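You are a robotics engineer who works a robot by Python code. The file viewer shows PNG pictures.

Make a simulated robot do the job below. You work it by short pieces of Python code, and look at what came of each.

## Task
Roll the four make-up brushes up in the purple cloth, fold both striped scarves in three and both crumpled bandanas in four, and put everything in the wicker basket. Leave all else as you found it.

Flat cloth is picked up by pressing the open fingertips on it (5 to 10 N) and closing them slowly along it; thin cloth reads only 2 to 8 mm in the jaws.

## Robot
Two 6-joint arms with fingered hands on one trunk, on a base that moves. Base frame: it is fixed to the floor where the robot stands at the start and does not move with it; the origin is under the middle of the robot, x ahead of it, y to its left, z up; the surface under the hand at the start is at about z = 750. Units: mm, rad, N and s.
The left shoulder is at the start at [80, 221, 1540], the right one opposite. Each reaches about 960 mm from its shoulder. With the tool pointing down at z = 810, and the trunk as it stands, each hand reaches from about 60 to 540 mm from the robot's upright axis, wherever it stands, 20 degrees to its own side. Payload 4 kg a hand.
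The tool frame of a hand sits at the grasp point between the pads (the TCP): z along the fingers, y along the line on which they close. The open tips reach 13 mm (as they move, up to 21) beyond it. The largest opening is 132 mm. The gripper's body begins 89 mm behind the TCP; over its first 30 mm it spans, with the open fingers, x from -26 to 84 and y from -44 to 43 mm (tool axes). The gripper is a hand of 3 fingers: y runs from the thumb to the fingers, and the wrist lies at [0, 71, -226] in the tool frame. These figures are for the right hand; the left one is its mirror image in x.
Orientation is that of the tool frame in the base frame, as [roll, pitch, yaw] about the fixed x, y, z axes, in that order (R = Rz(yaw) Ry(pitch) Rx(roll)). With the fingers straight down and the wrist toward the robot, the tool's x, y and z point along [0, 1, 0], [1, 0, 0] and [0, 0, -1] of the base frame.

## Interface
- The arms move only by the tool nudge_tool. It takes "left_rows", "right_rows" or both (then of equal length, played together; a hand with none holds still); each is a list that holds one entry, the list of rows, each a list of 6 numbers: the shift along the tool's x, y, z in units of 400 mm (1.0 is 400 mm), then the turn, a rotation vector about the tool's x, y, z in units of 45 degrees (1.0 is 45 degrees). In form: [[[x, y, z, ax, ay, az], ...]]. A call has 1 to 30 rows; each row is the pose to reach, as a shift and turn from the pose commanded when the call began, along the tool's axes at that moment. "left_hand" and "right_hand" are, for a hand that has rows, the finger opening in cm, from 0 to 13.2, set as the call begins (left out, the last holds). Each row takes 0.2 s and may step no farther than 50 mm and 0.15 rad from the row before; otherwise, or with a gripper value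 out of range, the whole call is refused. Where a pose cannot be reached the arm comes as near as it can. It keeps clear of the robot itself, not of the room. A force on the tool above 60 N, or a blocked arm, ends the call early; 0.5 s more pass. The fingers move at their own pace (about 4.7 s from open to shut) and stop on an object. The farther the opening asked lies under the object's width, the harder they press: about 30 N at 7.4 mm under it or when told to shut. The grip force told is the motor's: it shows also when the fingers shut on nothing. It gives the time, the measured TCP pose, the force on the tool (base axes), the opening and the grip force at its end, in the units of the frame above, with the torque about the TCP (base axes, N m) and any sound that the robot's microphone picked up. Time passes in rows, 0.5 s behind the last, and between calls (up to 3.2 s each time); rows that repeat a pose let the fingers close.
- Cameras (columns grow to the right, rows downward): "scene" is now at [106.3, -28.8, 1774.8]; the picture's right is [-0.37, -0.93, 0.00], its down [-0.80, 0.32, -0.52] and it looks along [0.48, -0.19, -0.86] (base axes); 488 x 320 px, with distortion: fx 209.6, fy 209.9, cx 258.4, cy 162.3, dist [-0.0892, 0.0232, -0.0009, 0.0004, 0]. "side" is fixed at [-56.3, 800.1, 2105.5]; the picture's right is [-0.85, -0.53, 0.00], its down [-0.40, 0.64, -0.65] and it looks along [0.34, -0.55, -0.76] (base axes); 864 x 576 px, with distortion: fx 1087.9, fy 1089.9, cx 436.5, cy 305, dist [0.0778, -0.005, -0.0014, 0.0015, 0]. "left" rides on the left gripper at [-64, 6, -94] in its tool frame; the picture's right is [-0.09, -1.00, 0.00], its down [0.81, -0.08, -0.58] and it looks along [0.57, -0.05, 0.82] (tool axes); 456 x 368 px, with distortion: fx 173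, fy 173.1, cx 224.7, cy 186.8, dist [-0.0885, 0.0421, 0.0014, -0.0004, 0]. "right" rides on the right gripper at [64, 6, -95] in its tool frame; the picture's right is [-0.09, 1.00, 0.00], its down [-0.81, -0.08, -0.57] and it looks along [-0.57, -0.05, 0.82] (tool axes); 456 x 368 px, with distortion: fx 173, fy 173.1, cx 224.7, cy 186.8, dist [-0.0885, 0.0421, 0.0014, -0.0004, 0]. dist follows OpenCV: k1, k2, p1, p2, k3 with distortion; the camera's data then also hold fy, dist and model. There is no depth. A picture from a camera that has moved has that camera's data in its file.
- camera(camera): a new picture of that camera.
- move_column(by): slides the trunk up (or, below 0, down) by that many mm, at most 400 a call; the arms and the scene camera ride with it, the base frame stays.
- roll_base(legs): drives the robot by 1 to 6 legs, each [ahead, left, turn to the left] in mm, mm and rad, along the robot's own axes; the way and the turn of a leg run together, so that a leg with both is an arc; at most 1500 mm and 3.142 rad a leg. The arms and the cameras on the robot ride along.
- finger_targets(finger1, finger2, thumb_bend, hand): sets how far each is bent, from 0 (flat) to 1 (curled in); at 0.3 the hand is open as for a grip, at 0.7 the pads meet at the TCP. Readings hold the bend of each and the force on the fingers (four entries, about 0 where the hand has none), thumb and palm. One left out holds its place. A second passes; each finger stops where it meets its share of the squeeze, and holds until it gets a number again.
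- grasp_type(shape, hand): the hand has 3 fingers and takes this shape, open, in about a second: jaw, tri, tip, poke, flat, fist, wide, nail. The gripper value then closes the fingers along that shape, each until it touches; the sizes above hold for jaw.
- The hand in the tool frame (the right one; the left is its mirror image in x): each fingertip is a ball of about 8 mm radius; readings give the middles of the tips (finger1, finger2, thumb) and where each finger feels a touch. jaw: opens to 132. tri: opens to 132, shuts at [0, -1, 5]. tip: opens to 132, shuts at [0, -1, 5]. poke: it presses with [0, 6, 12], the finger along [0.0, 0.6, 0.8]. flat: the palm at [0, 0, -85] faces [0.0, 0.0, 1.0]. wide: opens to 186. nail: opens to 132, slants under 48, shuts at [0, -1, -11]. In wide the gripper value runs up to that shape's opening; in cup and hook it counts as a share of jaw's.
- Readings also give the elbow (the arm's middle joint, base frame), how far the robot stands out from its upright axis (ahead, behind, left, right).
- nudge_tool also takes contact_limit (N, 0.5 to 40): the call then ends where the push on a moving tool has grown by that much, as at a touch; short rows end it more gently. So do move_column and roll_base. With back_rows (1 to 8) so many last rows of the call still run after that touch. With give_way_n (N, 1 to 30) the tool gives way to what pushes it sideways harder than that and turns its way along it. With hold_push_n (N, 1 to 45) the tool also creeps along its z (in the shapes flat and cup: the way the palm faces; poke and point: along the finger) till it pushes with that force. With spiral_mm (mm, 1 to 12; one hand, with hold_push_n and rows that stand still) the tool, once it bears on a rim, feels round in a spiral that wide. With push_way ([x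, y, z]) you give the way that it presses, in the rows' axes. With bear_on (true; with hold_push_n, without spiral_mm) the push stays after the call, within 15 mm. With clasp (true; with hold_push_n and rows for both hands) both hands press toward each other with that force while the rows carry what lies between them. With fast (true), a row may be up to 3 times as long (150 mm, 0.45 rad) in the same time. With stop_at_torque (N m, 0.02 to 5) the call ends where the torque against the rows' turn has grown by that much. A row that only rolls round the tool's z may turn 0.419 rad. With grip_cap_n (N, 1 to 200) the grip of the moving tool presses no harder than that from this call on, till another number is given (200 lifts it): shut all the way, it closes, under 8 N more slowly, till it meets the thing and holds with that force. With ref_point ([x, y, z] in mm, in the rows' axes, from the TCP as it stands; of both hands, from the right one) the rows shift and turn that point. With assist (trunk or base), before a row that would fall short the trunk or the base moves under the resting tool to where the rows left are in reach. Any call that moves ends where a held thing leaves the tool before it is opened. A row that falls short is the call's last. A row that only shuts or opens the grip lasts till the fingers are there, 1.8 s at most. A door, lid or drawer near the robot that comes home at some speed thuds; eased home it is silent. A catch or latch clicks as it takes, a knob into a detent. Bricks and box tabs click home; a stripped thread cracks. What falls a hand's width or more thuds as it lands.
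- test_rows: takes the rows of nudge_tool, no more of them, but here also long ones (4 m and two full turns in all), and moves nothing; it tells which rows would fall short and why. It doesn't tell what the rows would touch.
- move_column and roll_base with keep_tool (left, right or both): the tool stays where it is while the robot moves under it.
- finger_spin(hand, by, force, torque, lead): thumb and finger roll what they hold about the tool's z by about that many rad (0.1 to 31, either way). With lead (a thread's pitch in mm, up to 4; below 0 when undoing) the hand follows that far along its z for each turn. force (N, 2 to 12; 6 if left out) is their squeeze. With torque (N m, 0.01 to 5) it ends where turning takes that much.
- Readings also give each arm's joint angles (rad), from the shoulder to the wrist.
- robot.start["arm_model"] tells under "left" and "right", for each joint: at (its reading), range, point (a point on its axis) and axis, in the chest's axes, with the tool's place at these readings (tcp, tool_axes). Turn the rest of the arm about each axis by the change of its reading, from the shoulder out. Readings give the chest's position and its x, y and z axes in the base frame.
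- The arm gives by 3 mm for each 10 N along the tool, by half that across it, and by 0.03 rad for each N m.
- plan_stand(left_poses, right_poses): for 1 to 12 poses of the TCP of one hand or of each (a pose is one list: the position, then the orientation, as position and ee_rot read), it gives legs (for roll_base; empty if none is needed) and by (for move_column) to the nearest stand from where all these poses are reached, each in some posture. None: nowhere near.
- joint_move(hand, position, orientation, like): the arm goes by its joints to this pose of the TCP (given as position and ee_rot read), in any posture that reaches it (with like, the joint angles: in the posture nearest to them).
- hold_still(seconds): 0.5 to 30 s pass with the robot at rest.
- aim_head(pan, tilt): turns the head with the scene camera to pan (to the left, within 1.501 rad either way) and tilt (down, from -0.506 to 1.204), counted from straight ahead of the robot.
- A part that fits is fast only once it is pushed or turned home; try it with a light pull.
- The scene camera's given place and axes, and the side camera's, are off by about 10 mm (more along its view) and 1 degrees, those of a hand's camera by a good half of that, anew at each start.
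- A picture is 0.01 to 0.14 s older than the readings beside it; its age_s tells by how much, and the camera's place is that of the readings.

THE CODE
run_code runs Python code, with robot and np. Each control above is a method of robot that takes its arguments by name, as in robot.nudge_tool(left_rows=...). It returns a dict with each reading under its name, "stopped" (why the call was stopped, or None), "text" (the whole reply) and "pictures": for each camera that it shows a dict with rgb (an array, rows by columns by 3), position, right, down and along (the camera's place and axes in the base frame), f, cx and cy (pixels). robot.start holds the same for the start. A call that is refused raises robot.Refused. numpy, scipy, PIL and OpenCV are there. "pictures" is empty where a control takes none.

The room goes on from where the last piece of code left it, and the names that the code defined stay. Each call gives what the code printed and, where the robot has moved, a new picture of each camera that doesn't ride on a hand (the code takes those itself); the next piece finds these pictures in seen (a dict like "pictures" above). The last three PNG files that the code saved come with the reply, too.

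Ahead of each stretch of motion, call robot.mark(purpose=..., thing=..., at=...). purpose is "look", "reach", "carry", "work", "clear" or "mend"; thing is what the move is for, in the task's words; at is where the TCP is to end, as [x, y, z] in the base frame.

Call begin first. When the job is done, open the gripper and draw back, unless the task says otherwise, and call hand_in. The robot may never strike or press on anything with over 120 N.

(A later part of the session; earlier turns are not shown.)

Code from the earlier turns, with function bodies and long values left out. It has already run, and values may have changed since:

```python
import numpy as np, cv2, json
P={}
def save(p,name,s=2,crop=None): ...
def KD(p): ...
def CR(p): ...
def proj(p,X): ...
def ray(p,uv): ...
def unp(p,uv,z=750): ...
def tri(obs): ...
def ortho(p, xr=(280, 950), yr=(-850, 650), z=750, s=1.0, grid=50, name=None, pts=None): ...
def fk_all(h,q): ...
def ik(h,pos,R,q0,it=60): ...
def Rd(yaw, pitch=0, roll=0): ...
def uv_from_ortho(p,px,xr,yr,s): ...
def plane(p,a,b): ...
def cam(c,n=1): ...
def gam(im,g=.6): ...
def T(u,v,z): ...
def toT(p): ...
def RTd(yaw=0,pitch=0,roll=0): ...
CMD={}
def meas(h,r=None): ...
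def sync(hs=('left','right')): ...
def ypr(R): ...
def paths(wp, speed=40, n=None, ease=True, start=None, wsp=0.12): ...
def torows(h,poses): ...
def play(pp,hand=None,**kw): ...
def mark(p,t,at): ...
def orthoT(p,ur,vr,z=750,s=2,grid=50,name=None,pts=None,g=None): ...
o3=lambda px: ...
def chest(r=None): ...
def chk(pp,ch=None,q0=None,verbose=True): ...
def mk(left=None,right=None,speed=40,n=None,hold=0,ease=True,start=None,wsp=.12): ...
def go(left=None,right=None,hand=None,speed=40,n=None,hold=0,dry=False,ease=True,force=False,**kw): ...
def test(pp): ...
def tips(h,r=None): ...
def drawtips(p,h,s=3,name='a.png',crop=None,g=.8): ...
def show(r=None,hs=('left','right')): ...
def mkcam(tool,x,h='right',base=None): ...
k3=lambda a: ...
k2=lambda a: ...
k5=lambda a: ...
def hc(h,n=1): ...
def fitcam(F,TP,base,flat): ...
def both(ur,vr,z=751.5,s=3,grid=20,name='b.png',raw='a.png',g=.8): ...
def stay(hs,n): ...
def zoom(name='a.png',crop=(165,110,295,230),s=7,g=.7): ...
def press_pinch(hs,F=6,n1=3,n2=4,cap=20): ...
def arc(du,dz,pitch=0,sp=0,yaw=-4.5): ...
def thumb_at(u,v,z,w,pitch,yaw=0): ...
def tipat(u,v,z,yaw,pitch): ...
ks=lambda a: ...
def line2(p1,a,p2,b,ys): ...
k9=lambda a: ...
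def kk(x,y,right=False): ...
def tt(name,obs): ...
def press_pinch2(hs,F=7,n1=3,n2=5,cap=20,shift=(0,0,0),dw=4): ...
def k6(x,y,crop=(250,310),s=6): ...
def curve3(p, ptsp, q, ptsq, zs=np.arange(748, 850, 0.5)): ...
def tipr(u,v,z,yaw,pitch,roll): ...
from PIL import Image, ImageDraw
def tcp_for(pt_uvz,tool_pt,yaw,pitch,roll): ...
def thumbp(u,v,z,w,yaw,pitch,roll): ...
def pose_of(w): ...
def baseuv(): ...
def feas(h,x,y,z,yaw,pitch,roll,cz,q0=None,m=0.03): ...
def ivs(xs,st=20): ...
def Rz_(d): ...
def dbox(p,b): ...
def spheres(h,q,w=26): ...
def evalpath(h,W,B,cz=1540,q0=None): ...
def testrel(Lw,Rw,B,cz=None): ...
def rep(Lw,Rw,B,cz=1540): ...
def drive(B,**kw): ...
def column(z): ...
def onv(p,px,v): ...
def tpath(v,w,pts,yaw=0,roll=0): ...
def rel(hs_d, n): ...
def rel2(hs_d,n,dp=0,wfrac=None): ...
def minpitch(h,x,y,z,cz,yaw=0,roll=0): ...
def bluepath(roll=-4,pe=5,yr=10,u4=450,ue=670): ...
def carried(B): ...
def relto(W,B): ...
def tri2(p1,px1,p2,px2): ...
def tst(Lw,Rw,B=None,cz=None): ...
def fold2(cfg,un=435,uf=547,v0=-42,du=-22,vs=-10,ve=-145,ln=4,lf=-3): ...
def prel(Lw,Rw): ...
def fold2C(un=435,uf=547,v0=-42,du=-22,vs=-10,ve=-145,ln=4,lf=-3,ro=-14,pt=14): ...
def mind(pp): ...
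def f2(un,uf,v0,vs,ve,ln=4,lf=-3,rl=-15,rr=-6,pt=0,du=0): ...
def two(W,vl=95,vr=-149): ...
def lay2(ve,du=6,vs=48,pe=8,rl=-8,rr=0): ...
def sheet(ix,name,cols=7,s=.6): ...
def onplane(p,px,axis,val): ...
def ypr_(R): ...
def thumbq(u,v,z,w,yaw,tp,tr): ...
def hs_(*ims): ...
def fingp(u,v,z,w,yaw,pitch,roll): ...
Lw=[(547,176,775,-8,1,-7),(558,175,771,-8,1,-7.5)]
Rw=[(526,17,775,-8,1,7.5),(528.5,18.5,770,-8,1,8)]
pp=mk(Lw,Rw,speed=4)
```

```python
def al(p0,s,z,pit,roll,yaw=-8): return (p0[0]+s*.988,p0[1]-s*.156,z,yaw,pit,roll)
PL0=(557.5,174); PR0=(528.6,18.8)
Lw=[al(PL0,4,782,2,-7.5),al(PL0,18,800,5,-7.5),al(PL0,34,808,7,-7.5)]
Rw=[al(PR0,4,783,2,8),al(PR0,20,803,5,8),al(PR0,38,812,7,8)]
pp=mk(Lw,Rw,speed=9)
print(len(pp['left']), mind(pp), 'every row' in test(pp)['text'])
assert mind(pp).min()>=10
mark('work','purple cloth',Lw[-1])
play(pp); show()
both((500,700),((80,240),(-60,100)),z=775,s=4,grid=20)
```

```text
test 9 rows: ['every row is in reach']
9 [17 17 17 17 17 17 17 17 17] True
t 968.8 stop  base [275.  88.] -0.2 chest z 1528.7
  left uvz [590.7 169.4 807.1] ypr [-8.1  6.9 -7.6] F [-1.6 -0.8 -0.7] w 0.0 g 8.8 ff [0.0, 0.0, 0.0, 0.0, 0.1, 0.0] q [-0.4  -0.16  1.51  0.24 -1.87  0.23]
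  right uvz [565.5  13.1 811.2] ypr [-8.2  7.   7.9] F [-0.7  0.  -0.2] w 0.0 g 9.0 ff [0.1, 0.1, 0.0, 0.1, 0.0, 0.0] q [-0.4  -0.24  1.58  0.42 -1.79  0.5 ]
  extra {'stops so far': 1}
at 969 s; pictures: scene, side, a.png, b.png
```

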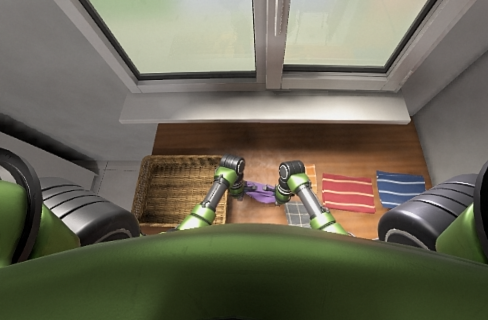

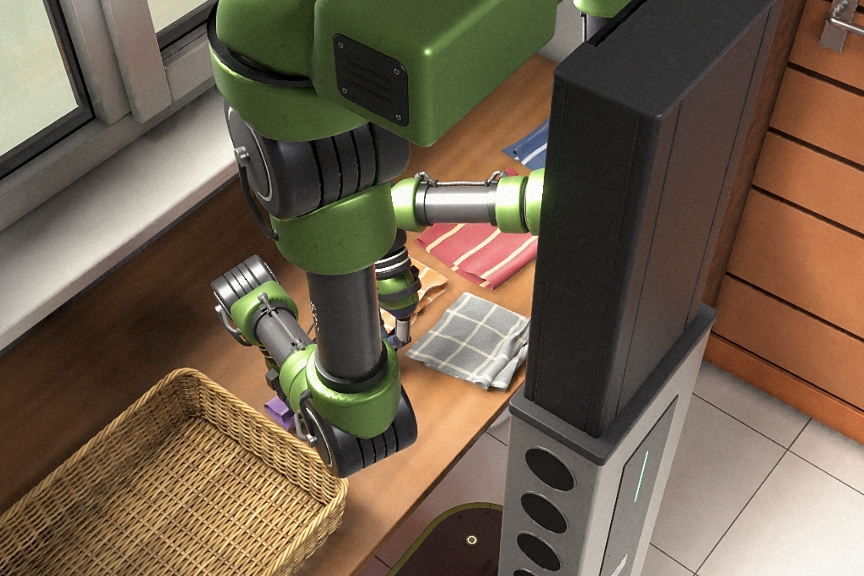

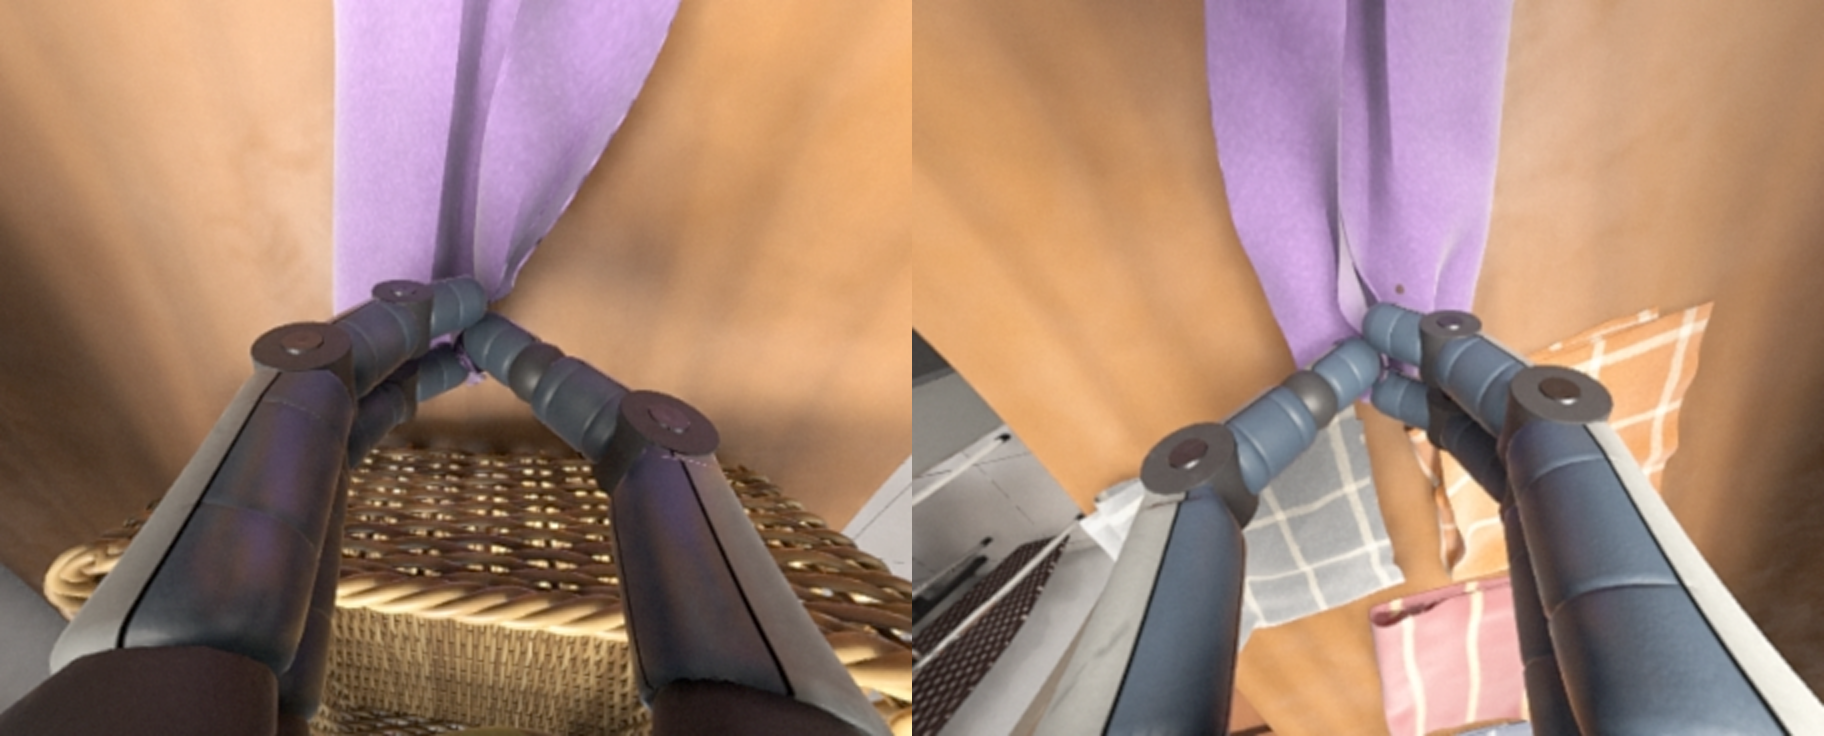

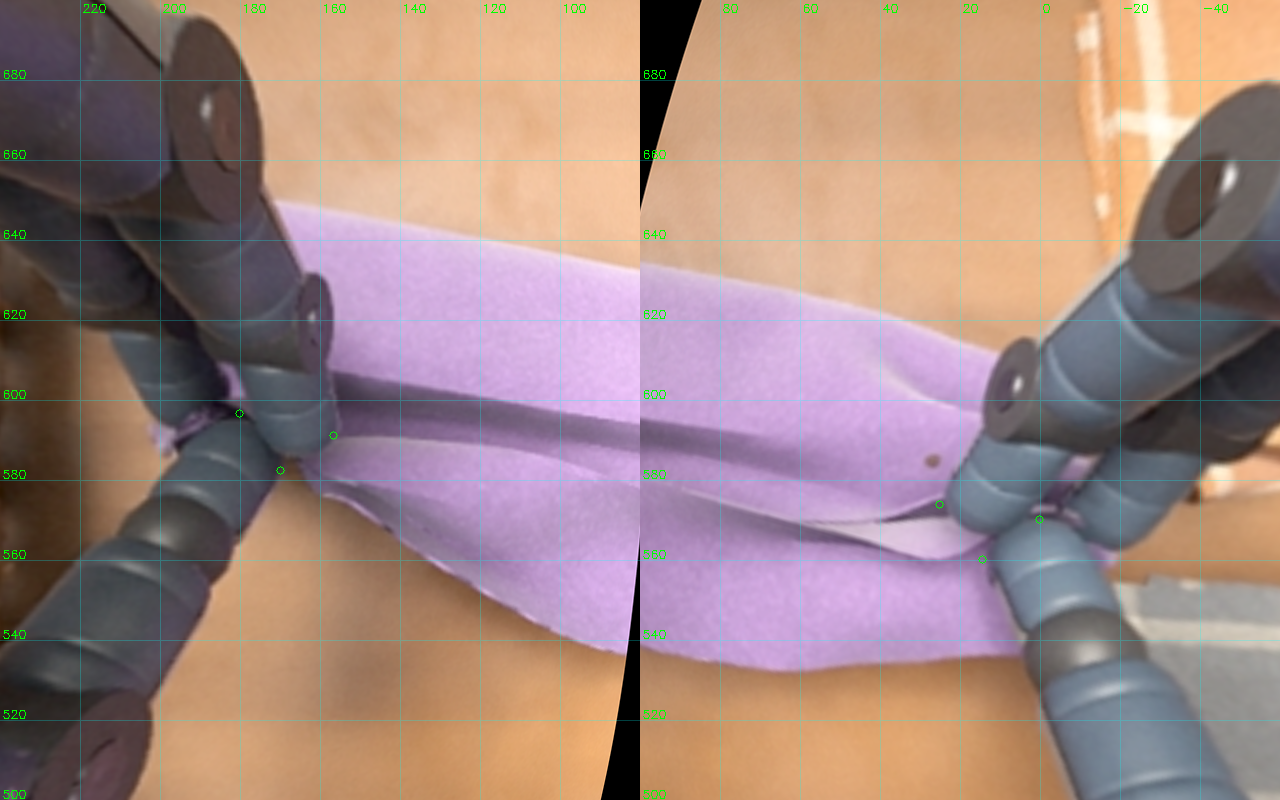

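```python
Lw=[al(PL0,55,809,8,-7.5),al(PL0,74,803,8,-7.5)]
Rw=[al(PR0,62,812,8,8),al(PR0,82,802,8,8)]
pp=mk(Lw,Rw,speed=8)
print(len(pp['left']), mind(pp), 'every row' in test(pp)['text'])
assert mind(pp).min()>=10
mark('work','purple cloth',Lw[-1])
play(pp); show()
both((520,720),((80,240),(-60,100)),z=778,s=4,grid=20)
```

```text
test 8 rows: ['every row is in reach']
8 [17 17 17 17 17 17 17 17] True
t 971.3 stop  base [275.  88.] -0.2 chest z 1528.7
  left uvz [629.9 163.3 802.1] ypr [-8.   8.1 -7.5] F [-1.1 -0.9  0.2] w 0.0 g 8.4 ff [0.0, 0.0, 0.1, 0.0, 0.0, 0.0] q [-0.38 -0.07  1.4   0.22 -1.84  0.21]
  right uvz [609.2   6.  801.2] ypr [-7.9  7.7  7.8] F [-1.   0.1  0.4] w 0.0 g 8.7 ff [0.0, 0.0, 0.1, 0.0, 0.0, 0.0] q [-0.33 -0.14  1.46  0.38 -1.79  0.42]
  extra {'stops so far': 1}
at 971 s; pictures: scene, side, a.png, b.png
```

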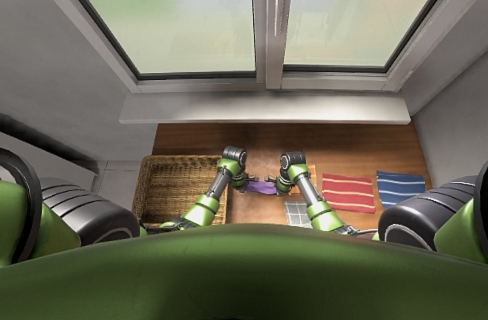

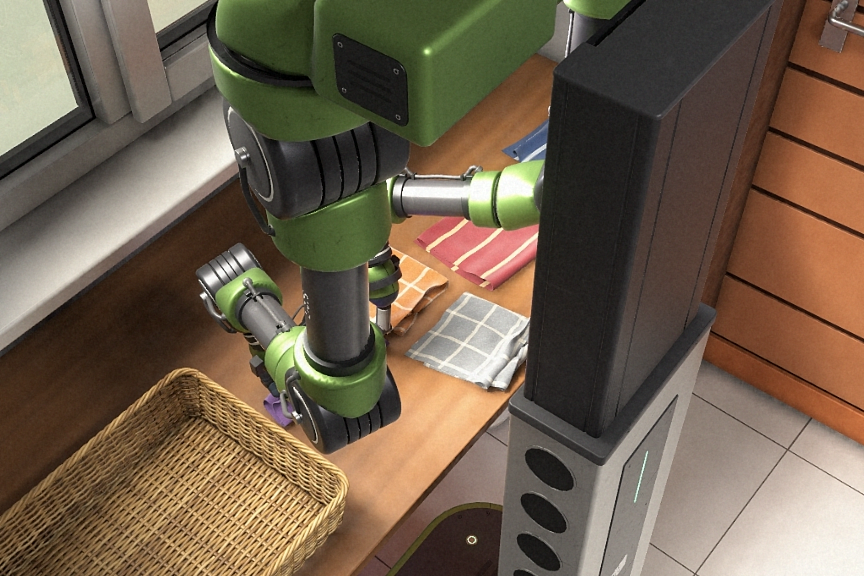

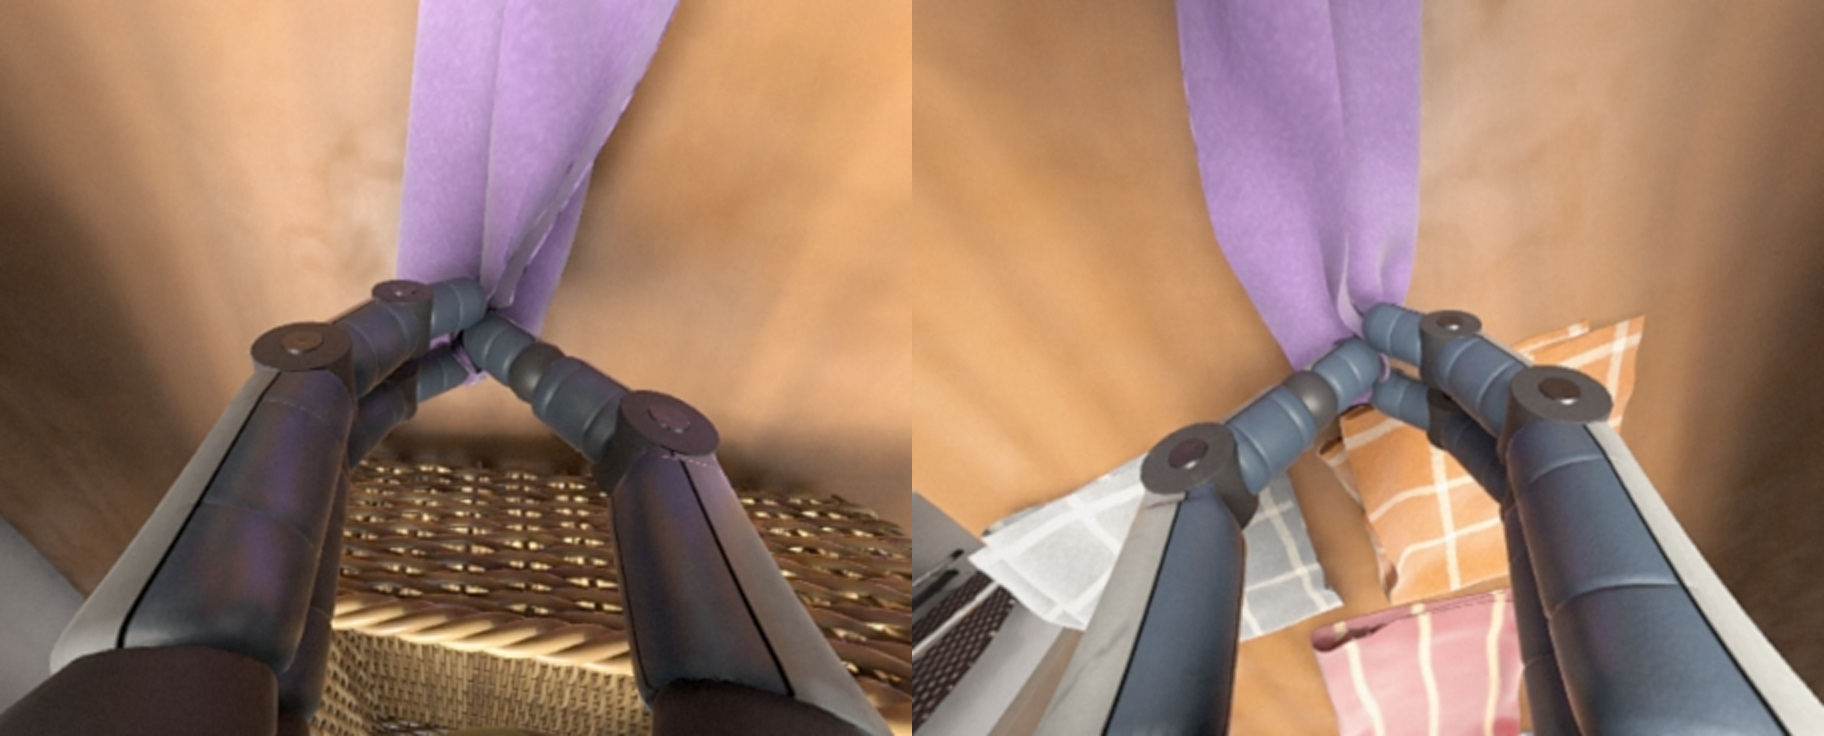

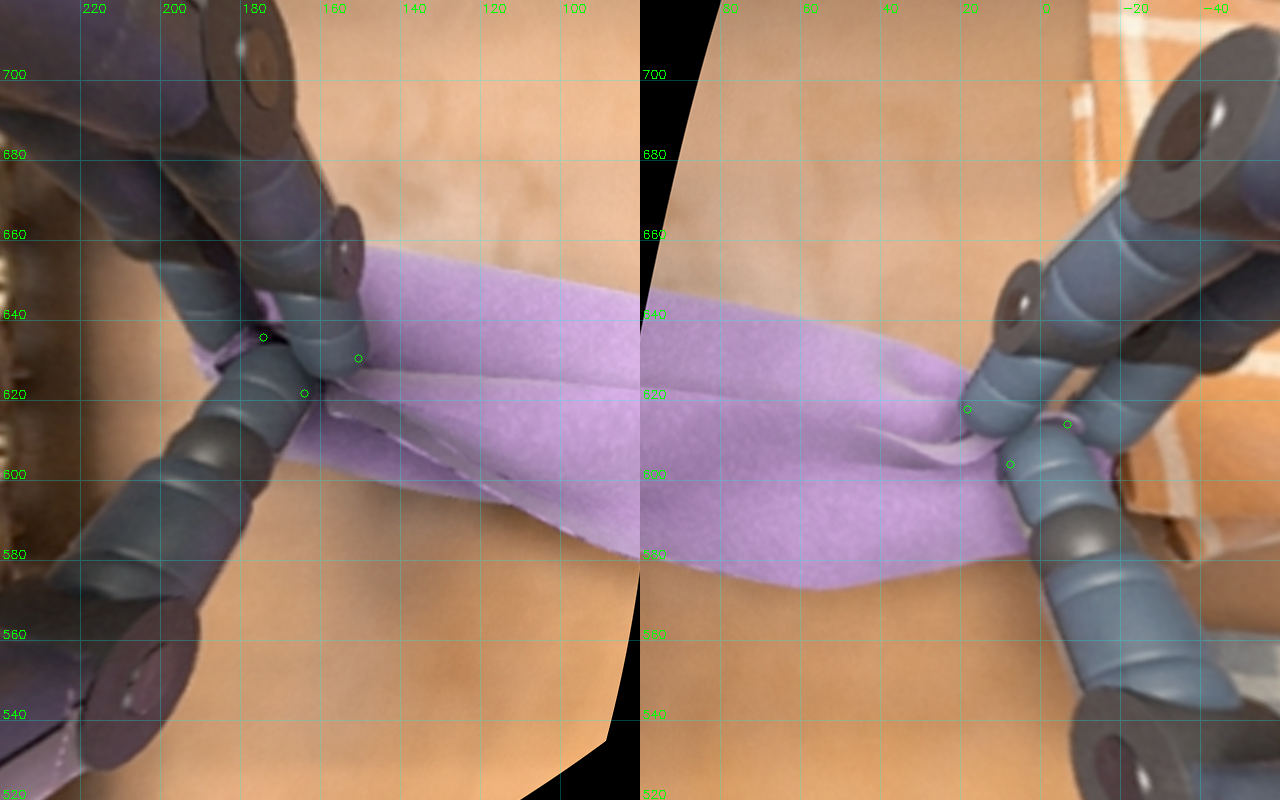

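```python
Lc=al(PL0,74,802,8,-7.5)
Lw=[al(PL0,75,802,8,-11),al(PL0,76,801,8,-15),al(PL0,77,801,8,-19),al(PL0,77,800,8,-21)]
Rw=[(610,6,806,-8,10,10),(606,10,812,-8,14,14),thumbp(562,30,800,60,-8,18,18),thumbp(556,40,778,60,-8,20,20)]
pp=mk(Lw,Rw,speed=5)
print(len(pp['left']), mind(pp), 'every row' in test(pp)['text']); print(np.round(Rw,1))
```

```text
test 12 rows: ['every row is in reach']
12 [22 31 39 43 47 50 51 51 52 52 53 54] True
[[610.    6.  806.   -8.   10.   10. ]
 [606.   10.  812.   -8.   14.   14. ]
 [596.9  20.  813.5  -8.   18.   18. ]
 [590.3  29.1 792.3  -8.   20.   20. ]]
at 972 s; pictures: scene, side
```

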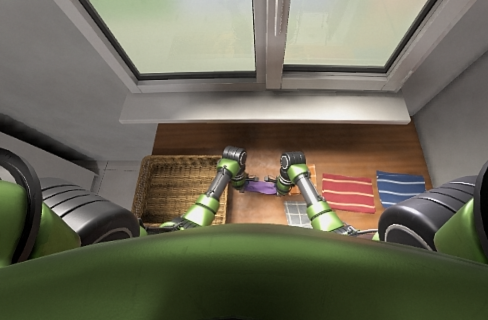

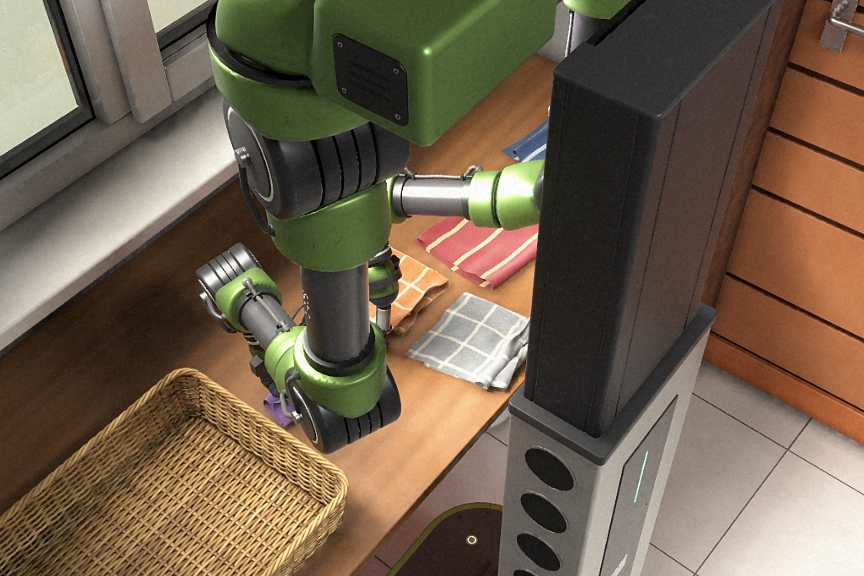

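```python
Lw=[al(PL0,75,802,8,-8),al(PL0,75,802,8,-9),al(PL0,76,801,8,-11),al(PL0,76,801,8,-13)]
Rw=[(611,6,804,-8,9,9),(610,9,812,-8,13,12),thumbp(566,30,802,60,-8,18,15),thumbp(556,42,780,60,-8,20,17)]
pp=mk(Lw,Rw,speed=5)
for h in pp: pp[h]=[CMD[h]]*2+pp[h]
print(len(pp['left']), mind(pp), 'every row' in test(pp)['text'])
assert mind(pp).min()>=10
mark('work','purple cloth',Rw[-1])
play(pp,hand={'right':60}); show()
both((520,720),((80,240),(-40,120)),z=780,s=4,grid=20)
```

```text
test 15 rows: ['every row is in reach']
15 [17 17 19 23 26 28 29 30 31 31 31 31 32 33 33] True
t 976.1 stop  base [275.  88.] -0.2 chest z 1528.7
  left uvz [632.1 162.7 800. ] ypr [ -8.    8.  -12.6] F [-1.5 -0.7 -0.4] w 0.0 g 9.3 ff [0.0, 0.0, 0.0, 0.0, 0.0, 0.0] q [-0.31 -0.08  1.4   0.26 -1.82  0.12]
  right uvz [590.2  31.6 794.2] ypr [-7.8 19.9 16.8] F [-0.5  0.3 -0.1] w 59.6 g 0.1 ff [0.0, 0.0, 0.0, 0.1, 0.1, 0.0] q [-0.38 -0.3   1.56  0.48 -1.47  0.35]
  extra {'stops so far': 1}
at 976 s; pictures: scene, side, a.png, b.png
```

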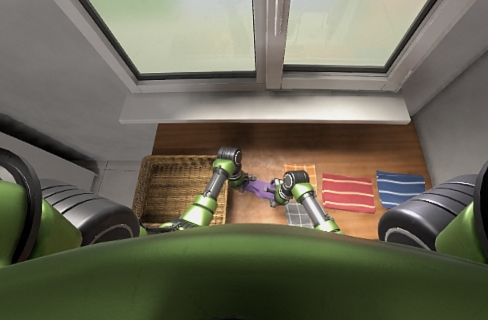

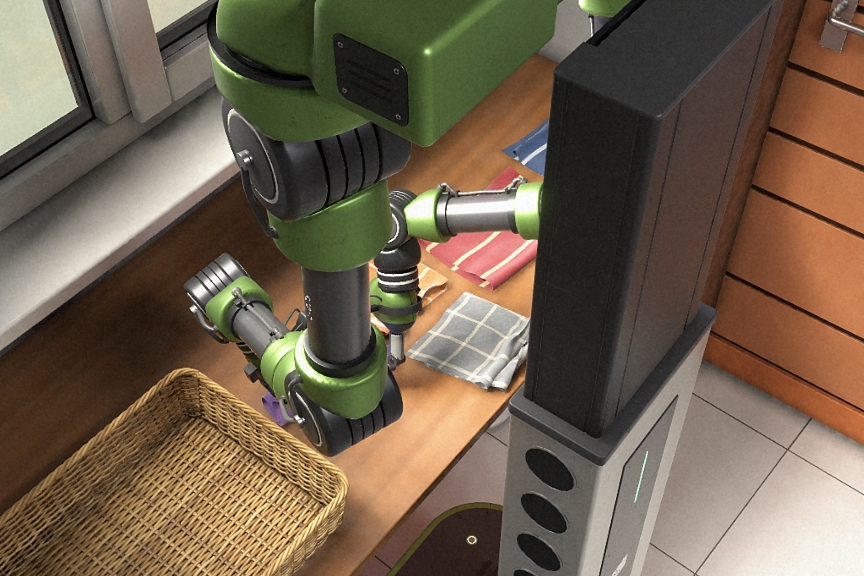

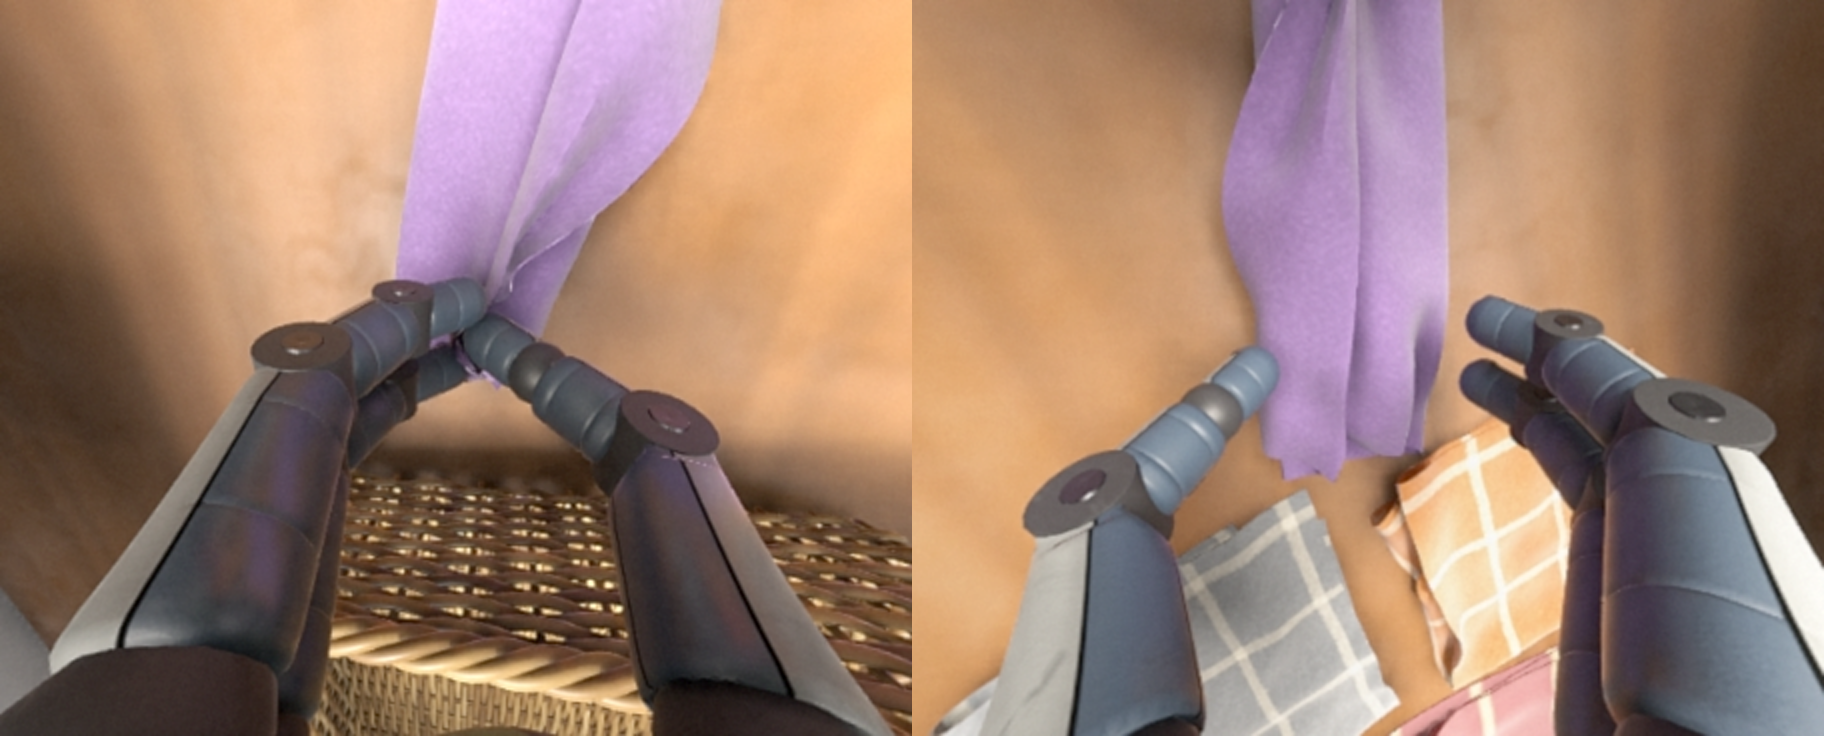

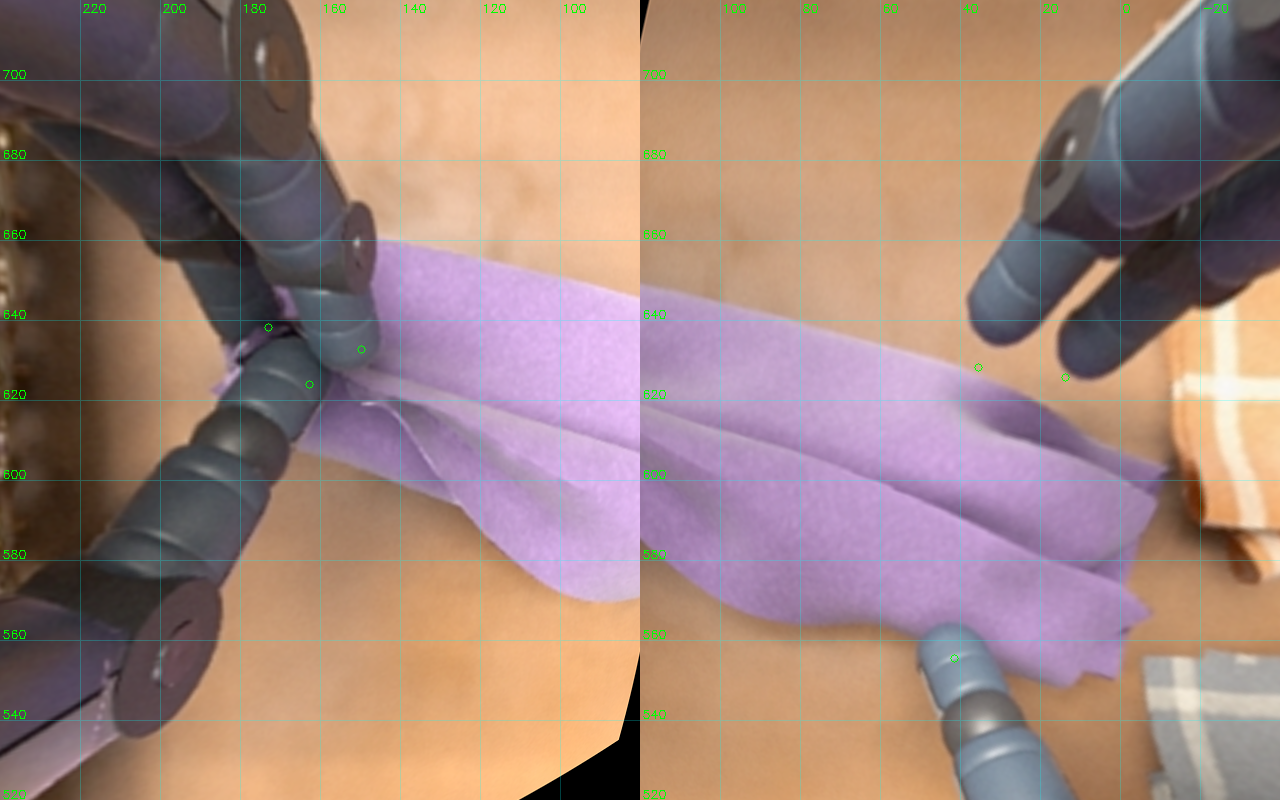

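```python
l=P['left'];r=P['right']
print(np.round(toT(l['position'])),np.round(toT(r['position'])))
ims=[]
for z in (760,770,780):
    a=orthoT(l,(530,660),(40,160),z,4,20,g=.8);b=orthoT(r,(530,660),(40,160),z,4,20,g=.8)
    ims.append(((a.astype(float)+b)/2).astype(np.uint8))
Image.fromarray(np.hstack(ims)).save('c.png')
```

```text
[621. 129. 902.] [571.  65. 896.]
at 976 s; pictures: c.png
```

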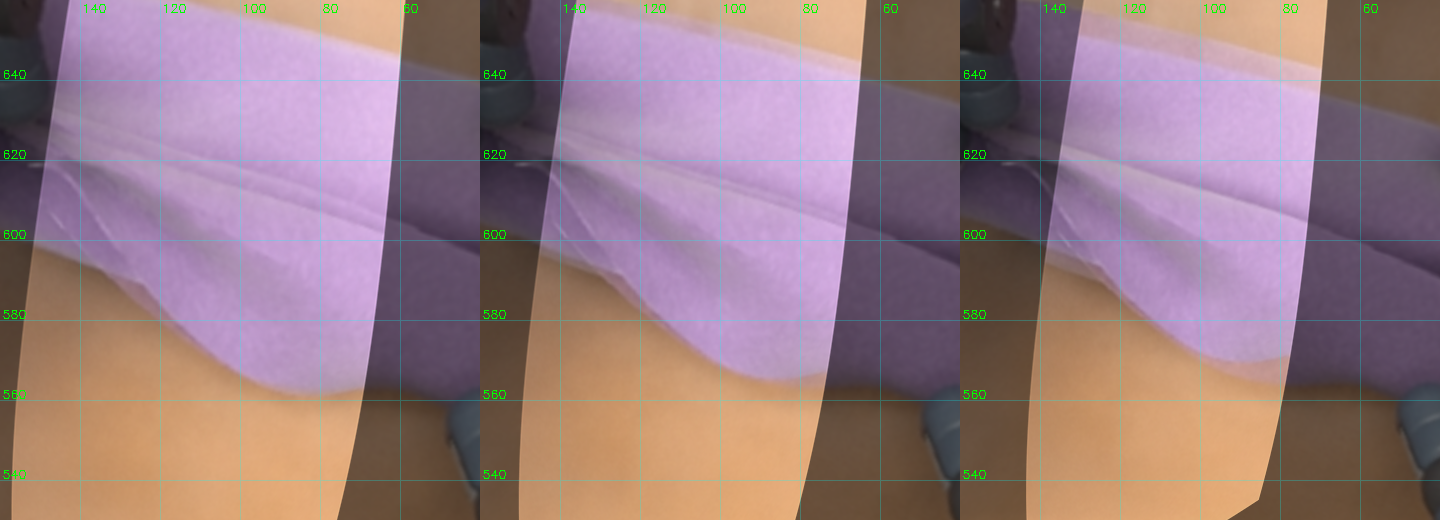

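```python
Lw=[al(PL0,76,801,8,-18),al(PL0,76,801,8,-23),al(PL0,76,801,8,-24),al(PL0,76,801,8,-24)]
Rw=[thumbp(548,70,775,60,-14,20,23),thumbp(553,100,763,60,-20,20,28),thumbp(568,106,761.5,60,-20,20,28),thumbp(579,100,762,60,-20,20,27)]
pp=mk(Lw,Rw,speed=8)
print(len(pp['left']), mind(pp), 'every row' in test(pp)['text']); print(np.round(Rw,1))
for w in Rw:
    R=Rd(*w[3:]); print([np.round(np.array(w[:3])+R@np.array(t)) for t in ([12,38.5,4.6],[-12,38.5,4.6],[-12,62,-46])])
```

```text
test 13 rows: ['every row is in reach']
13 [34 35 36 36 35 34 33 32 30 25 22 22 23] True
[[581.6  54.8 786.9 -14.   20.   23. ]
 [585.5  80.6 771.4 -20.   20.   28. ]
 [600.5  86.6 769.9 -20.   20.   28. ]
 [611.5  80.8 770.7 -20.   20.   27. ]]
[array([621.,  53., 797.]), array([616.,  33., 786.]), array([620.,   6., 834.])]
[array([625.,  75., 779.]), array([617.,  56., 766.]), array([621.,  23., 811.])]
[array([640.,  81., 777.]), array([632.,  62., 764.]), array([636.,  29., 809.])]
[array([651.,  75., 778.]), array([643.,  56., 766.]), array([647.,  24., 811.])]
at 979 s; pictures: scene, side
```

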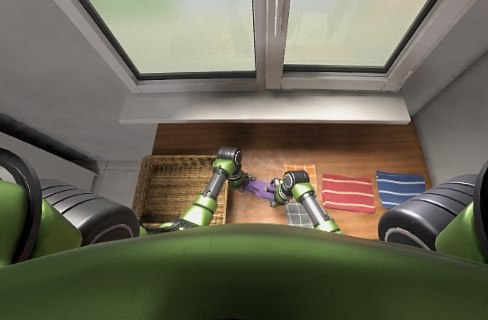

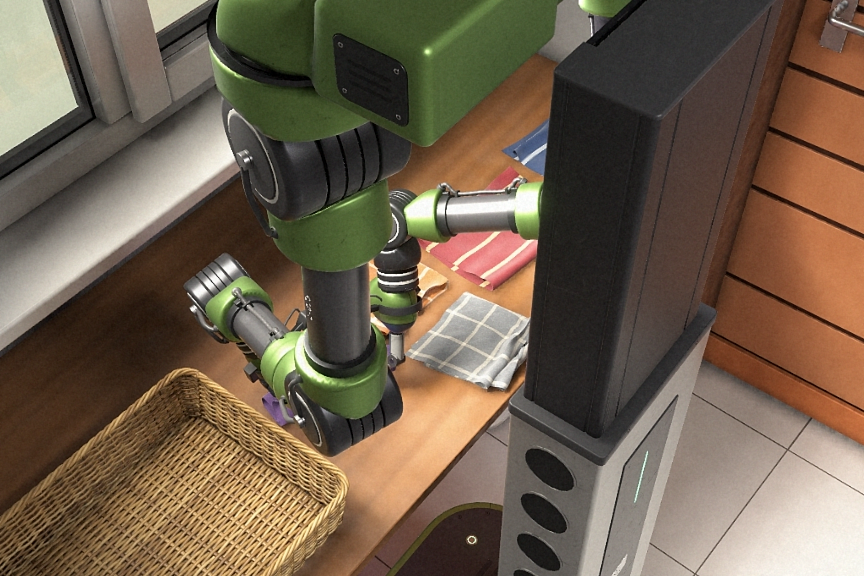

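```python
W=100
Lw=[al(PL0,76,801,8,-18),al(PL0,76,801,8,-23),al(PL0,76,801,8,-25),al(PL0,76,801,8,-25)]
Rw=[thumbp(545,68,776,W,-6,20,22),thumbp(551,98,764,W,-5,20,26),thumbp(566,106,762,W,-5,20,27),thumbp(577,101,762,W,-5,20,27)]
pp=mk(Lw,Rw,speed=8)
print(len(pp['left']), mind(pp), 'every row' in test(pp)['text']); print(np.round(Rw,1))
for w in Rw:
    R=Rd(*w[3:]); print([np.round(np.array(w[:3])+R@np.array(t)) for t in ([12,W/2+8.5,4.6],[-12,W/2+8.5,4.6],[-12,72,-46])])
```

```text
test 13 rows: ['every row is in reach']
13 [32 30 29 27 24 21 19 18 15 11  9  9 11] True
[[598.2  53.3 796.   -6.   20.   22. ]
 [604.3  82.9 783.4  -5.   20.   26. ]
 [619.3  90.5 781.1  -5.   20.   27. ]
 [630.3  85.5 781.1  -5.   20.   27. ]]
[array([656.,  53., 813.]), array([653.,  31., 803.]), array([649.,  10., 851.])]
[array([662.,  82., 801.]), array([660.,  61., 790.]), array([655.,  37., 836.])]
[array([677.,  89., 798.]), array([675.,  68., 787.]), array([670.,  44., 833.])]
[array([688.,  84., 798.]), array([686.,  63., 787.]), array([681.,  39., 833.])]
at 979 s; pictures: scene, side
```

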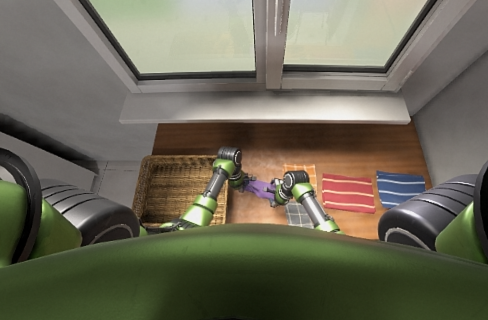

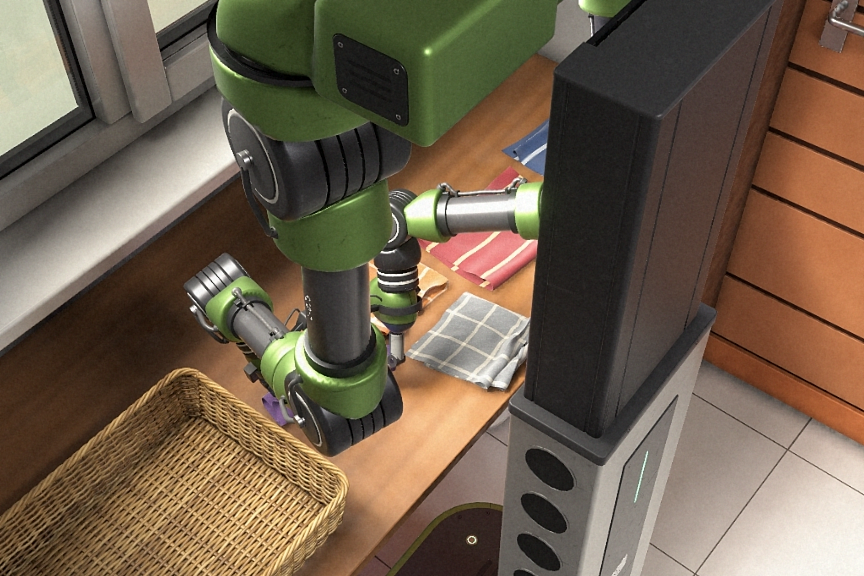

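```python
W=100
Lw=[al(PL0,76,801,8,-19),al(PL0,76,801,8,-25),al(PL0,76,801,8,-27),al(PL0,76,801,8,-27)]
Rw=[thumbp(545,68,777,W,-6,20,22),thumbp(551,98,764,W,-5,20,27),thumbp(565,104,762,W,-5,20,29),thumbp(577,100,762,W,-5,20,29)]
pp=mk(Lw,Rw,speed=8)
print(len(pp['left']), mind(pp), 'every row' in test(pp)['text'])
assert mind(pp).min()>=12
mark('work','purple cloth',Rw[-1])
play(pp,hand={'right':W}); show()
both((520,720),((80,240),(-20,140)),z=770,s=4,grid=20)
```

```text
test 12 rows: ['every row is in reach']
12 [32 31 30 28 25 23 22 22 19 18 19 20] True
t 982.2 stop  base [275.  88.] -0.2 chest z 1528.7
  left uvz [632.1 163.1 800.1] ypr [ -8.   8. -27.] F [-1.9 -1.  -0.3] w 0.0 g 8.4 ff [0.1, 0.1, 0.0, 0.0, 0.1, 0.0] q [-0.15 -0.09  1.36  0.39 -1.78 -0.14]
  right uvz [629.4  83.6 779.6] ypr [-5.3 19.8 28.8] F [-0.8 -0.7  3.2] w 100.4 g 0.0 ff [0.1, 0.0, 0.0, 0.0, 3.2, 0.0] q [-0.36 -0.15  1.32  0.65 -1.39  0.16]
  extra {'right_touch': [None, None, [-5.9, -66.2, 12.0]], 'stops so far': 1}
at 982 s; pictures: scene, side, a.png, b.png
```

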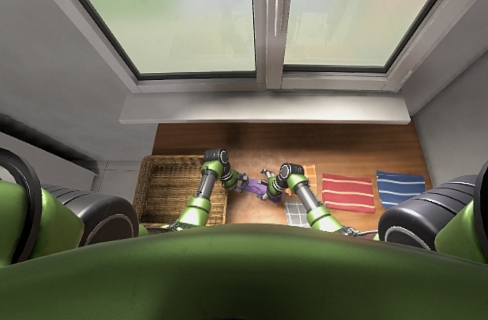

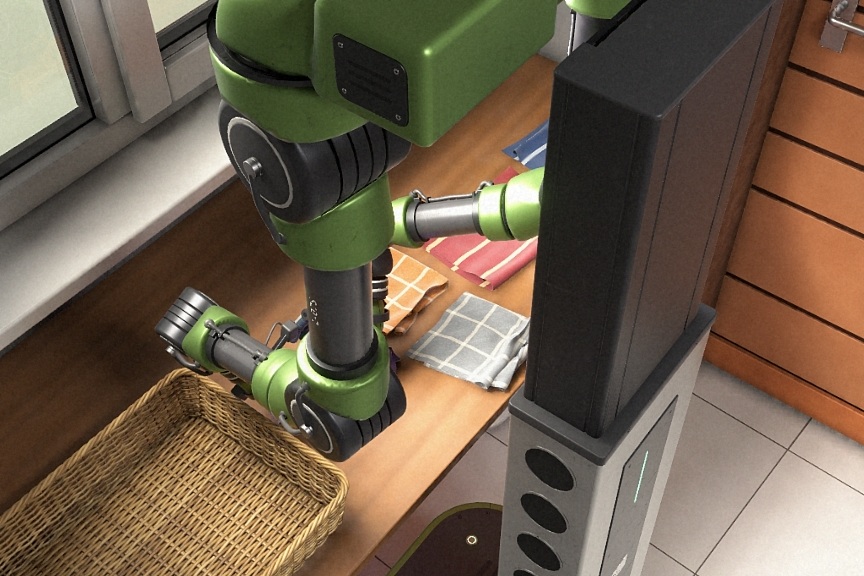

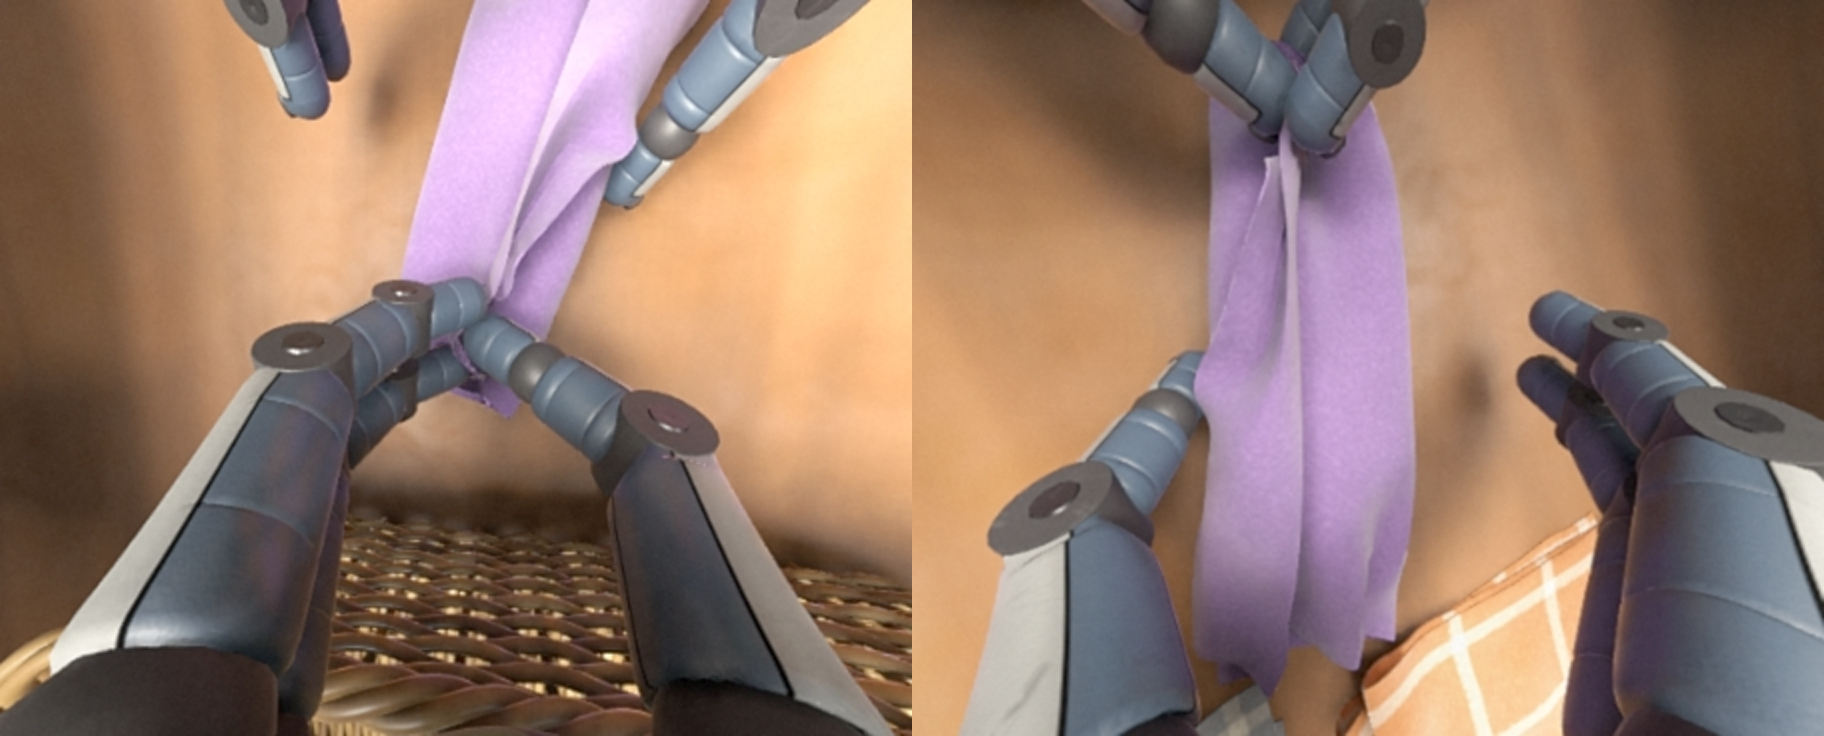

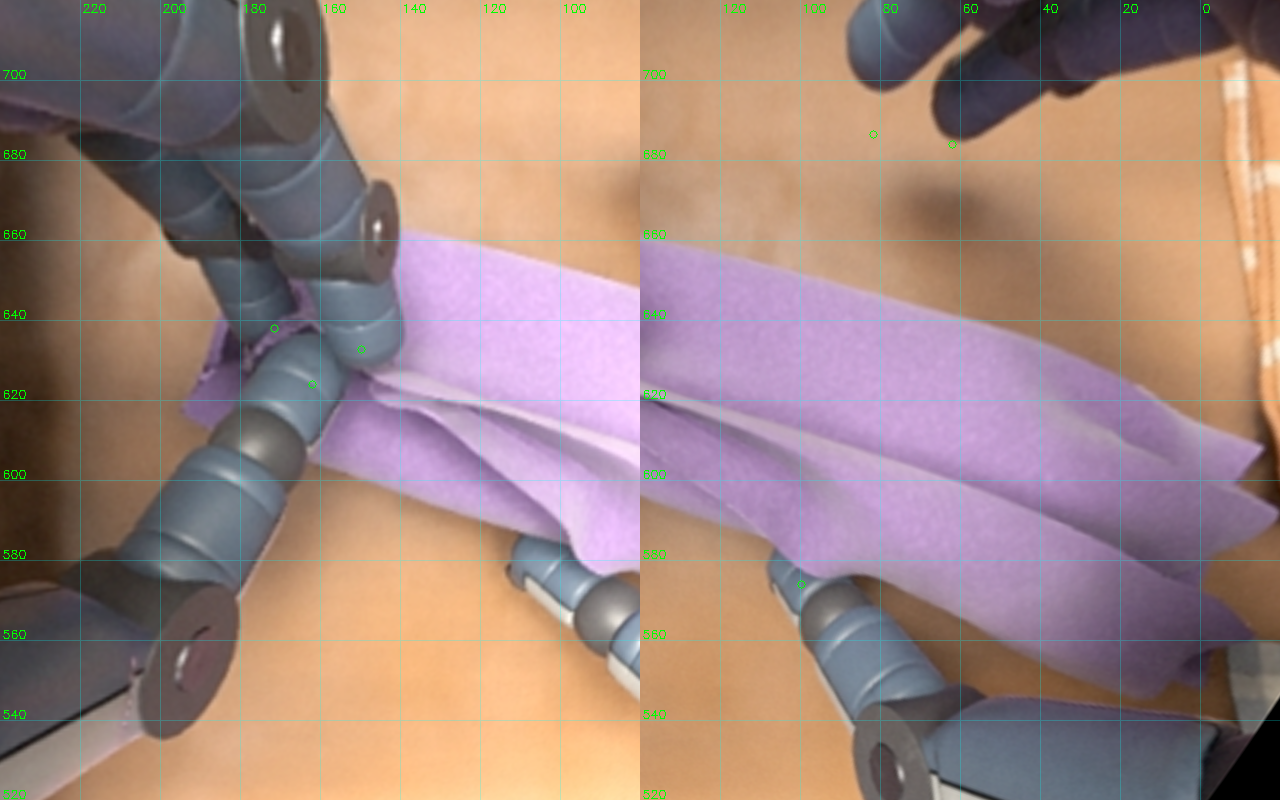

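```python
Lw=[al(PL0,76,801,8,-27),al(PL0,76,801,8,-27),al(PL0,76,801,8,-26),al(PL0,77,801,8,-24)]
Rw=[thumbp(579,98,770,W,-5,21,28),thumbp(584,94,783,W,-5,22,27),thumbp(596,89,793,W,-6,23,25),thumbp(612,78,794,W,-8,24,22)]
pp=mk(Lw,Rw,speed=6)
print(len(pp['left']), mind(pp), 'every row' in test(pp)['text']); print(np.round(Rw))
assert mind(pp).min()>=12
mark('work','purple cloth',Rw[-1])
play(pp); show()
both((520,720),((80,240),(-20,140)),z=780,s=4,grid=20)
```

```text
test 12 rows: ['every row is in reach']
12 [19 18 17 17 17 17 18 18 19 21 23 24] True
[[632.  82. 790.  -5.  21.  28.]
 [636.  78. 804.  -5.  22.  27.]
 [648.  72. 815.  -6.  23.  25.]
 [663.  60. 817.  -8.  24.  22.]]
t 985.2 stop  base [275.  88.] -0.2 chest z 1528.7
  left uvz [633.  163.  800.2] ypr [ -8.2   8.  -24.1] F [-1.7 -0.7 -0.3] w 0.0 g 9.2 ff [0.1, 0.0, 0.1, 0.0, 0.1, 0.0] q [-0.18 -0.09  1.37  0.37 -1.79 -0.09]
  right uvz [662.9  60.3 815.6] ypr [-8.  23.7 21.7] F [-0.6 -0.4  0.7] w 101.2 g 0.2 ff [0.0, 0.0, 0.0, 0.0, 0.1, 0.0] q [-0.34 -0.17  1.48  0.53 -1.46  0.31]
  extra {'stops so far': 1}
at 985 s; pictures: scene, side, a.png, b.png
```

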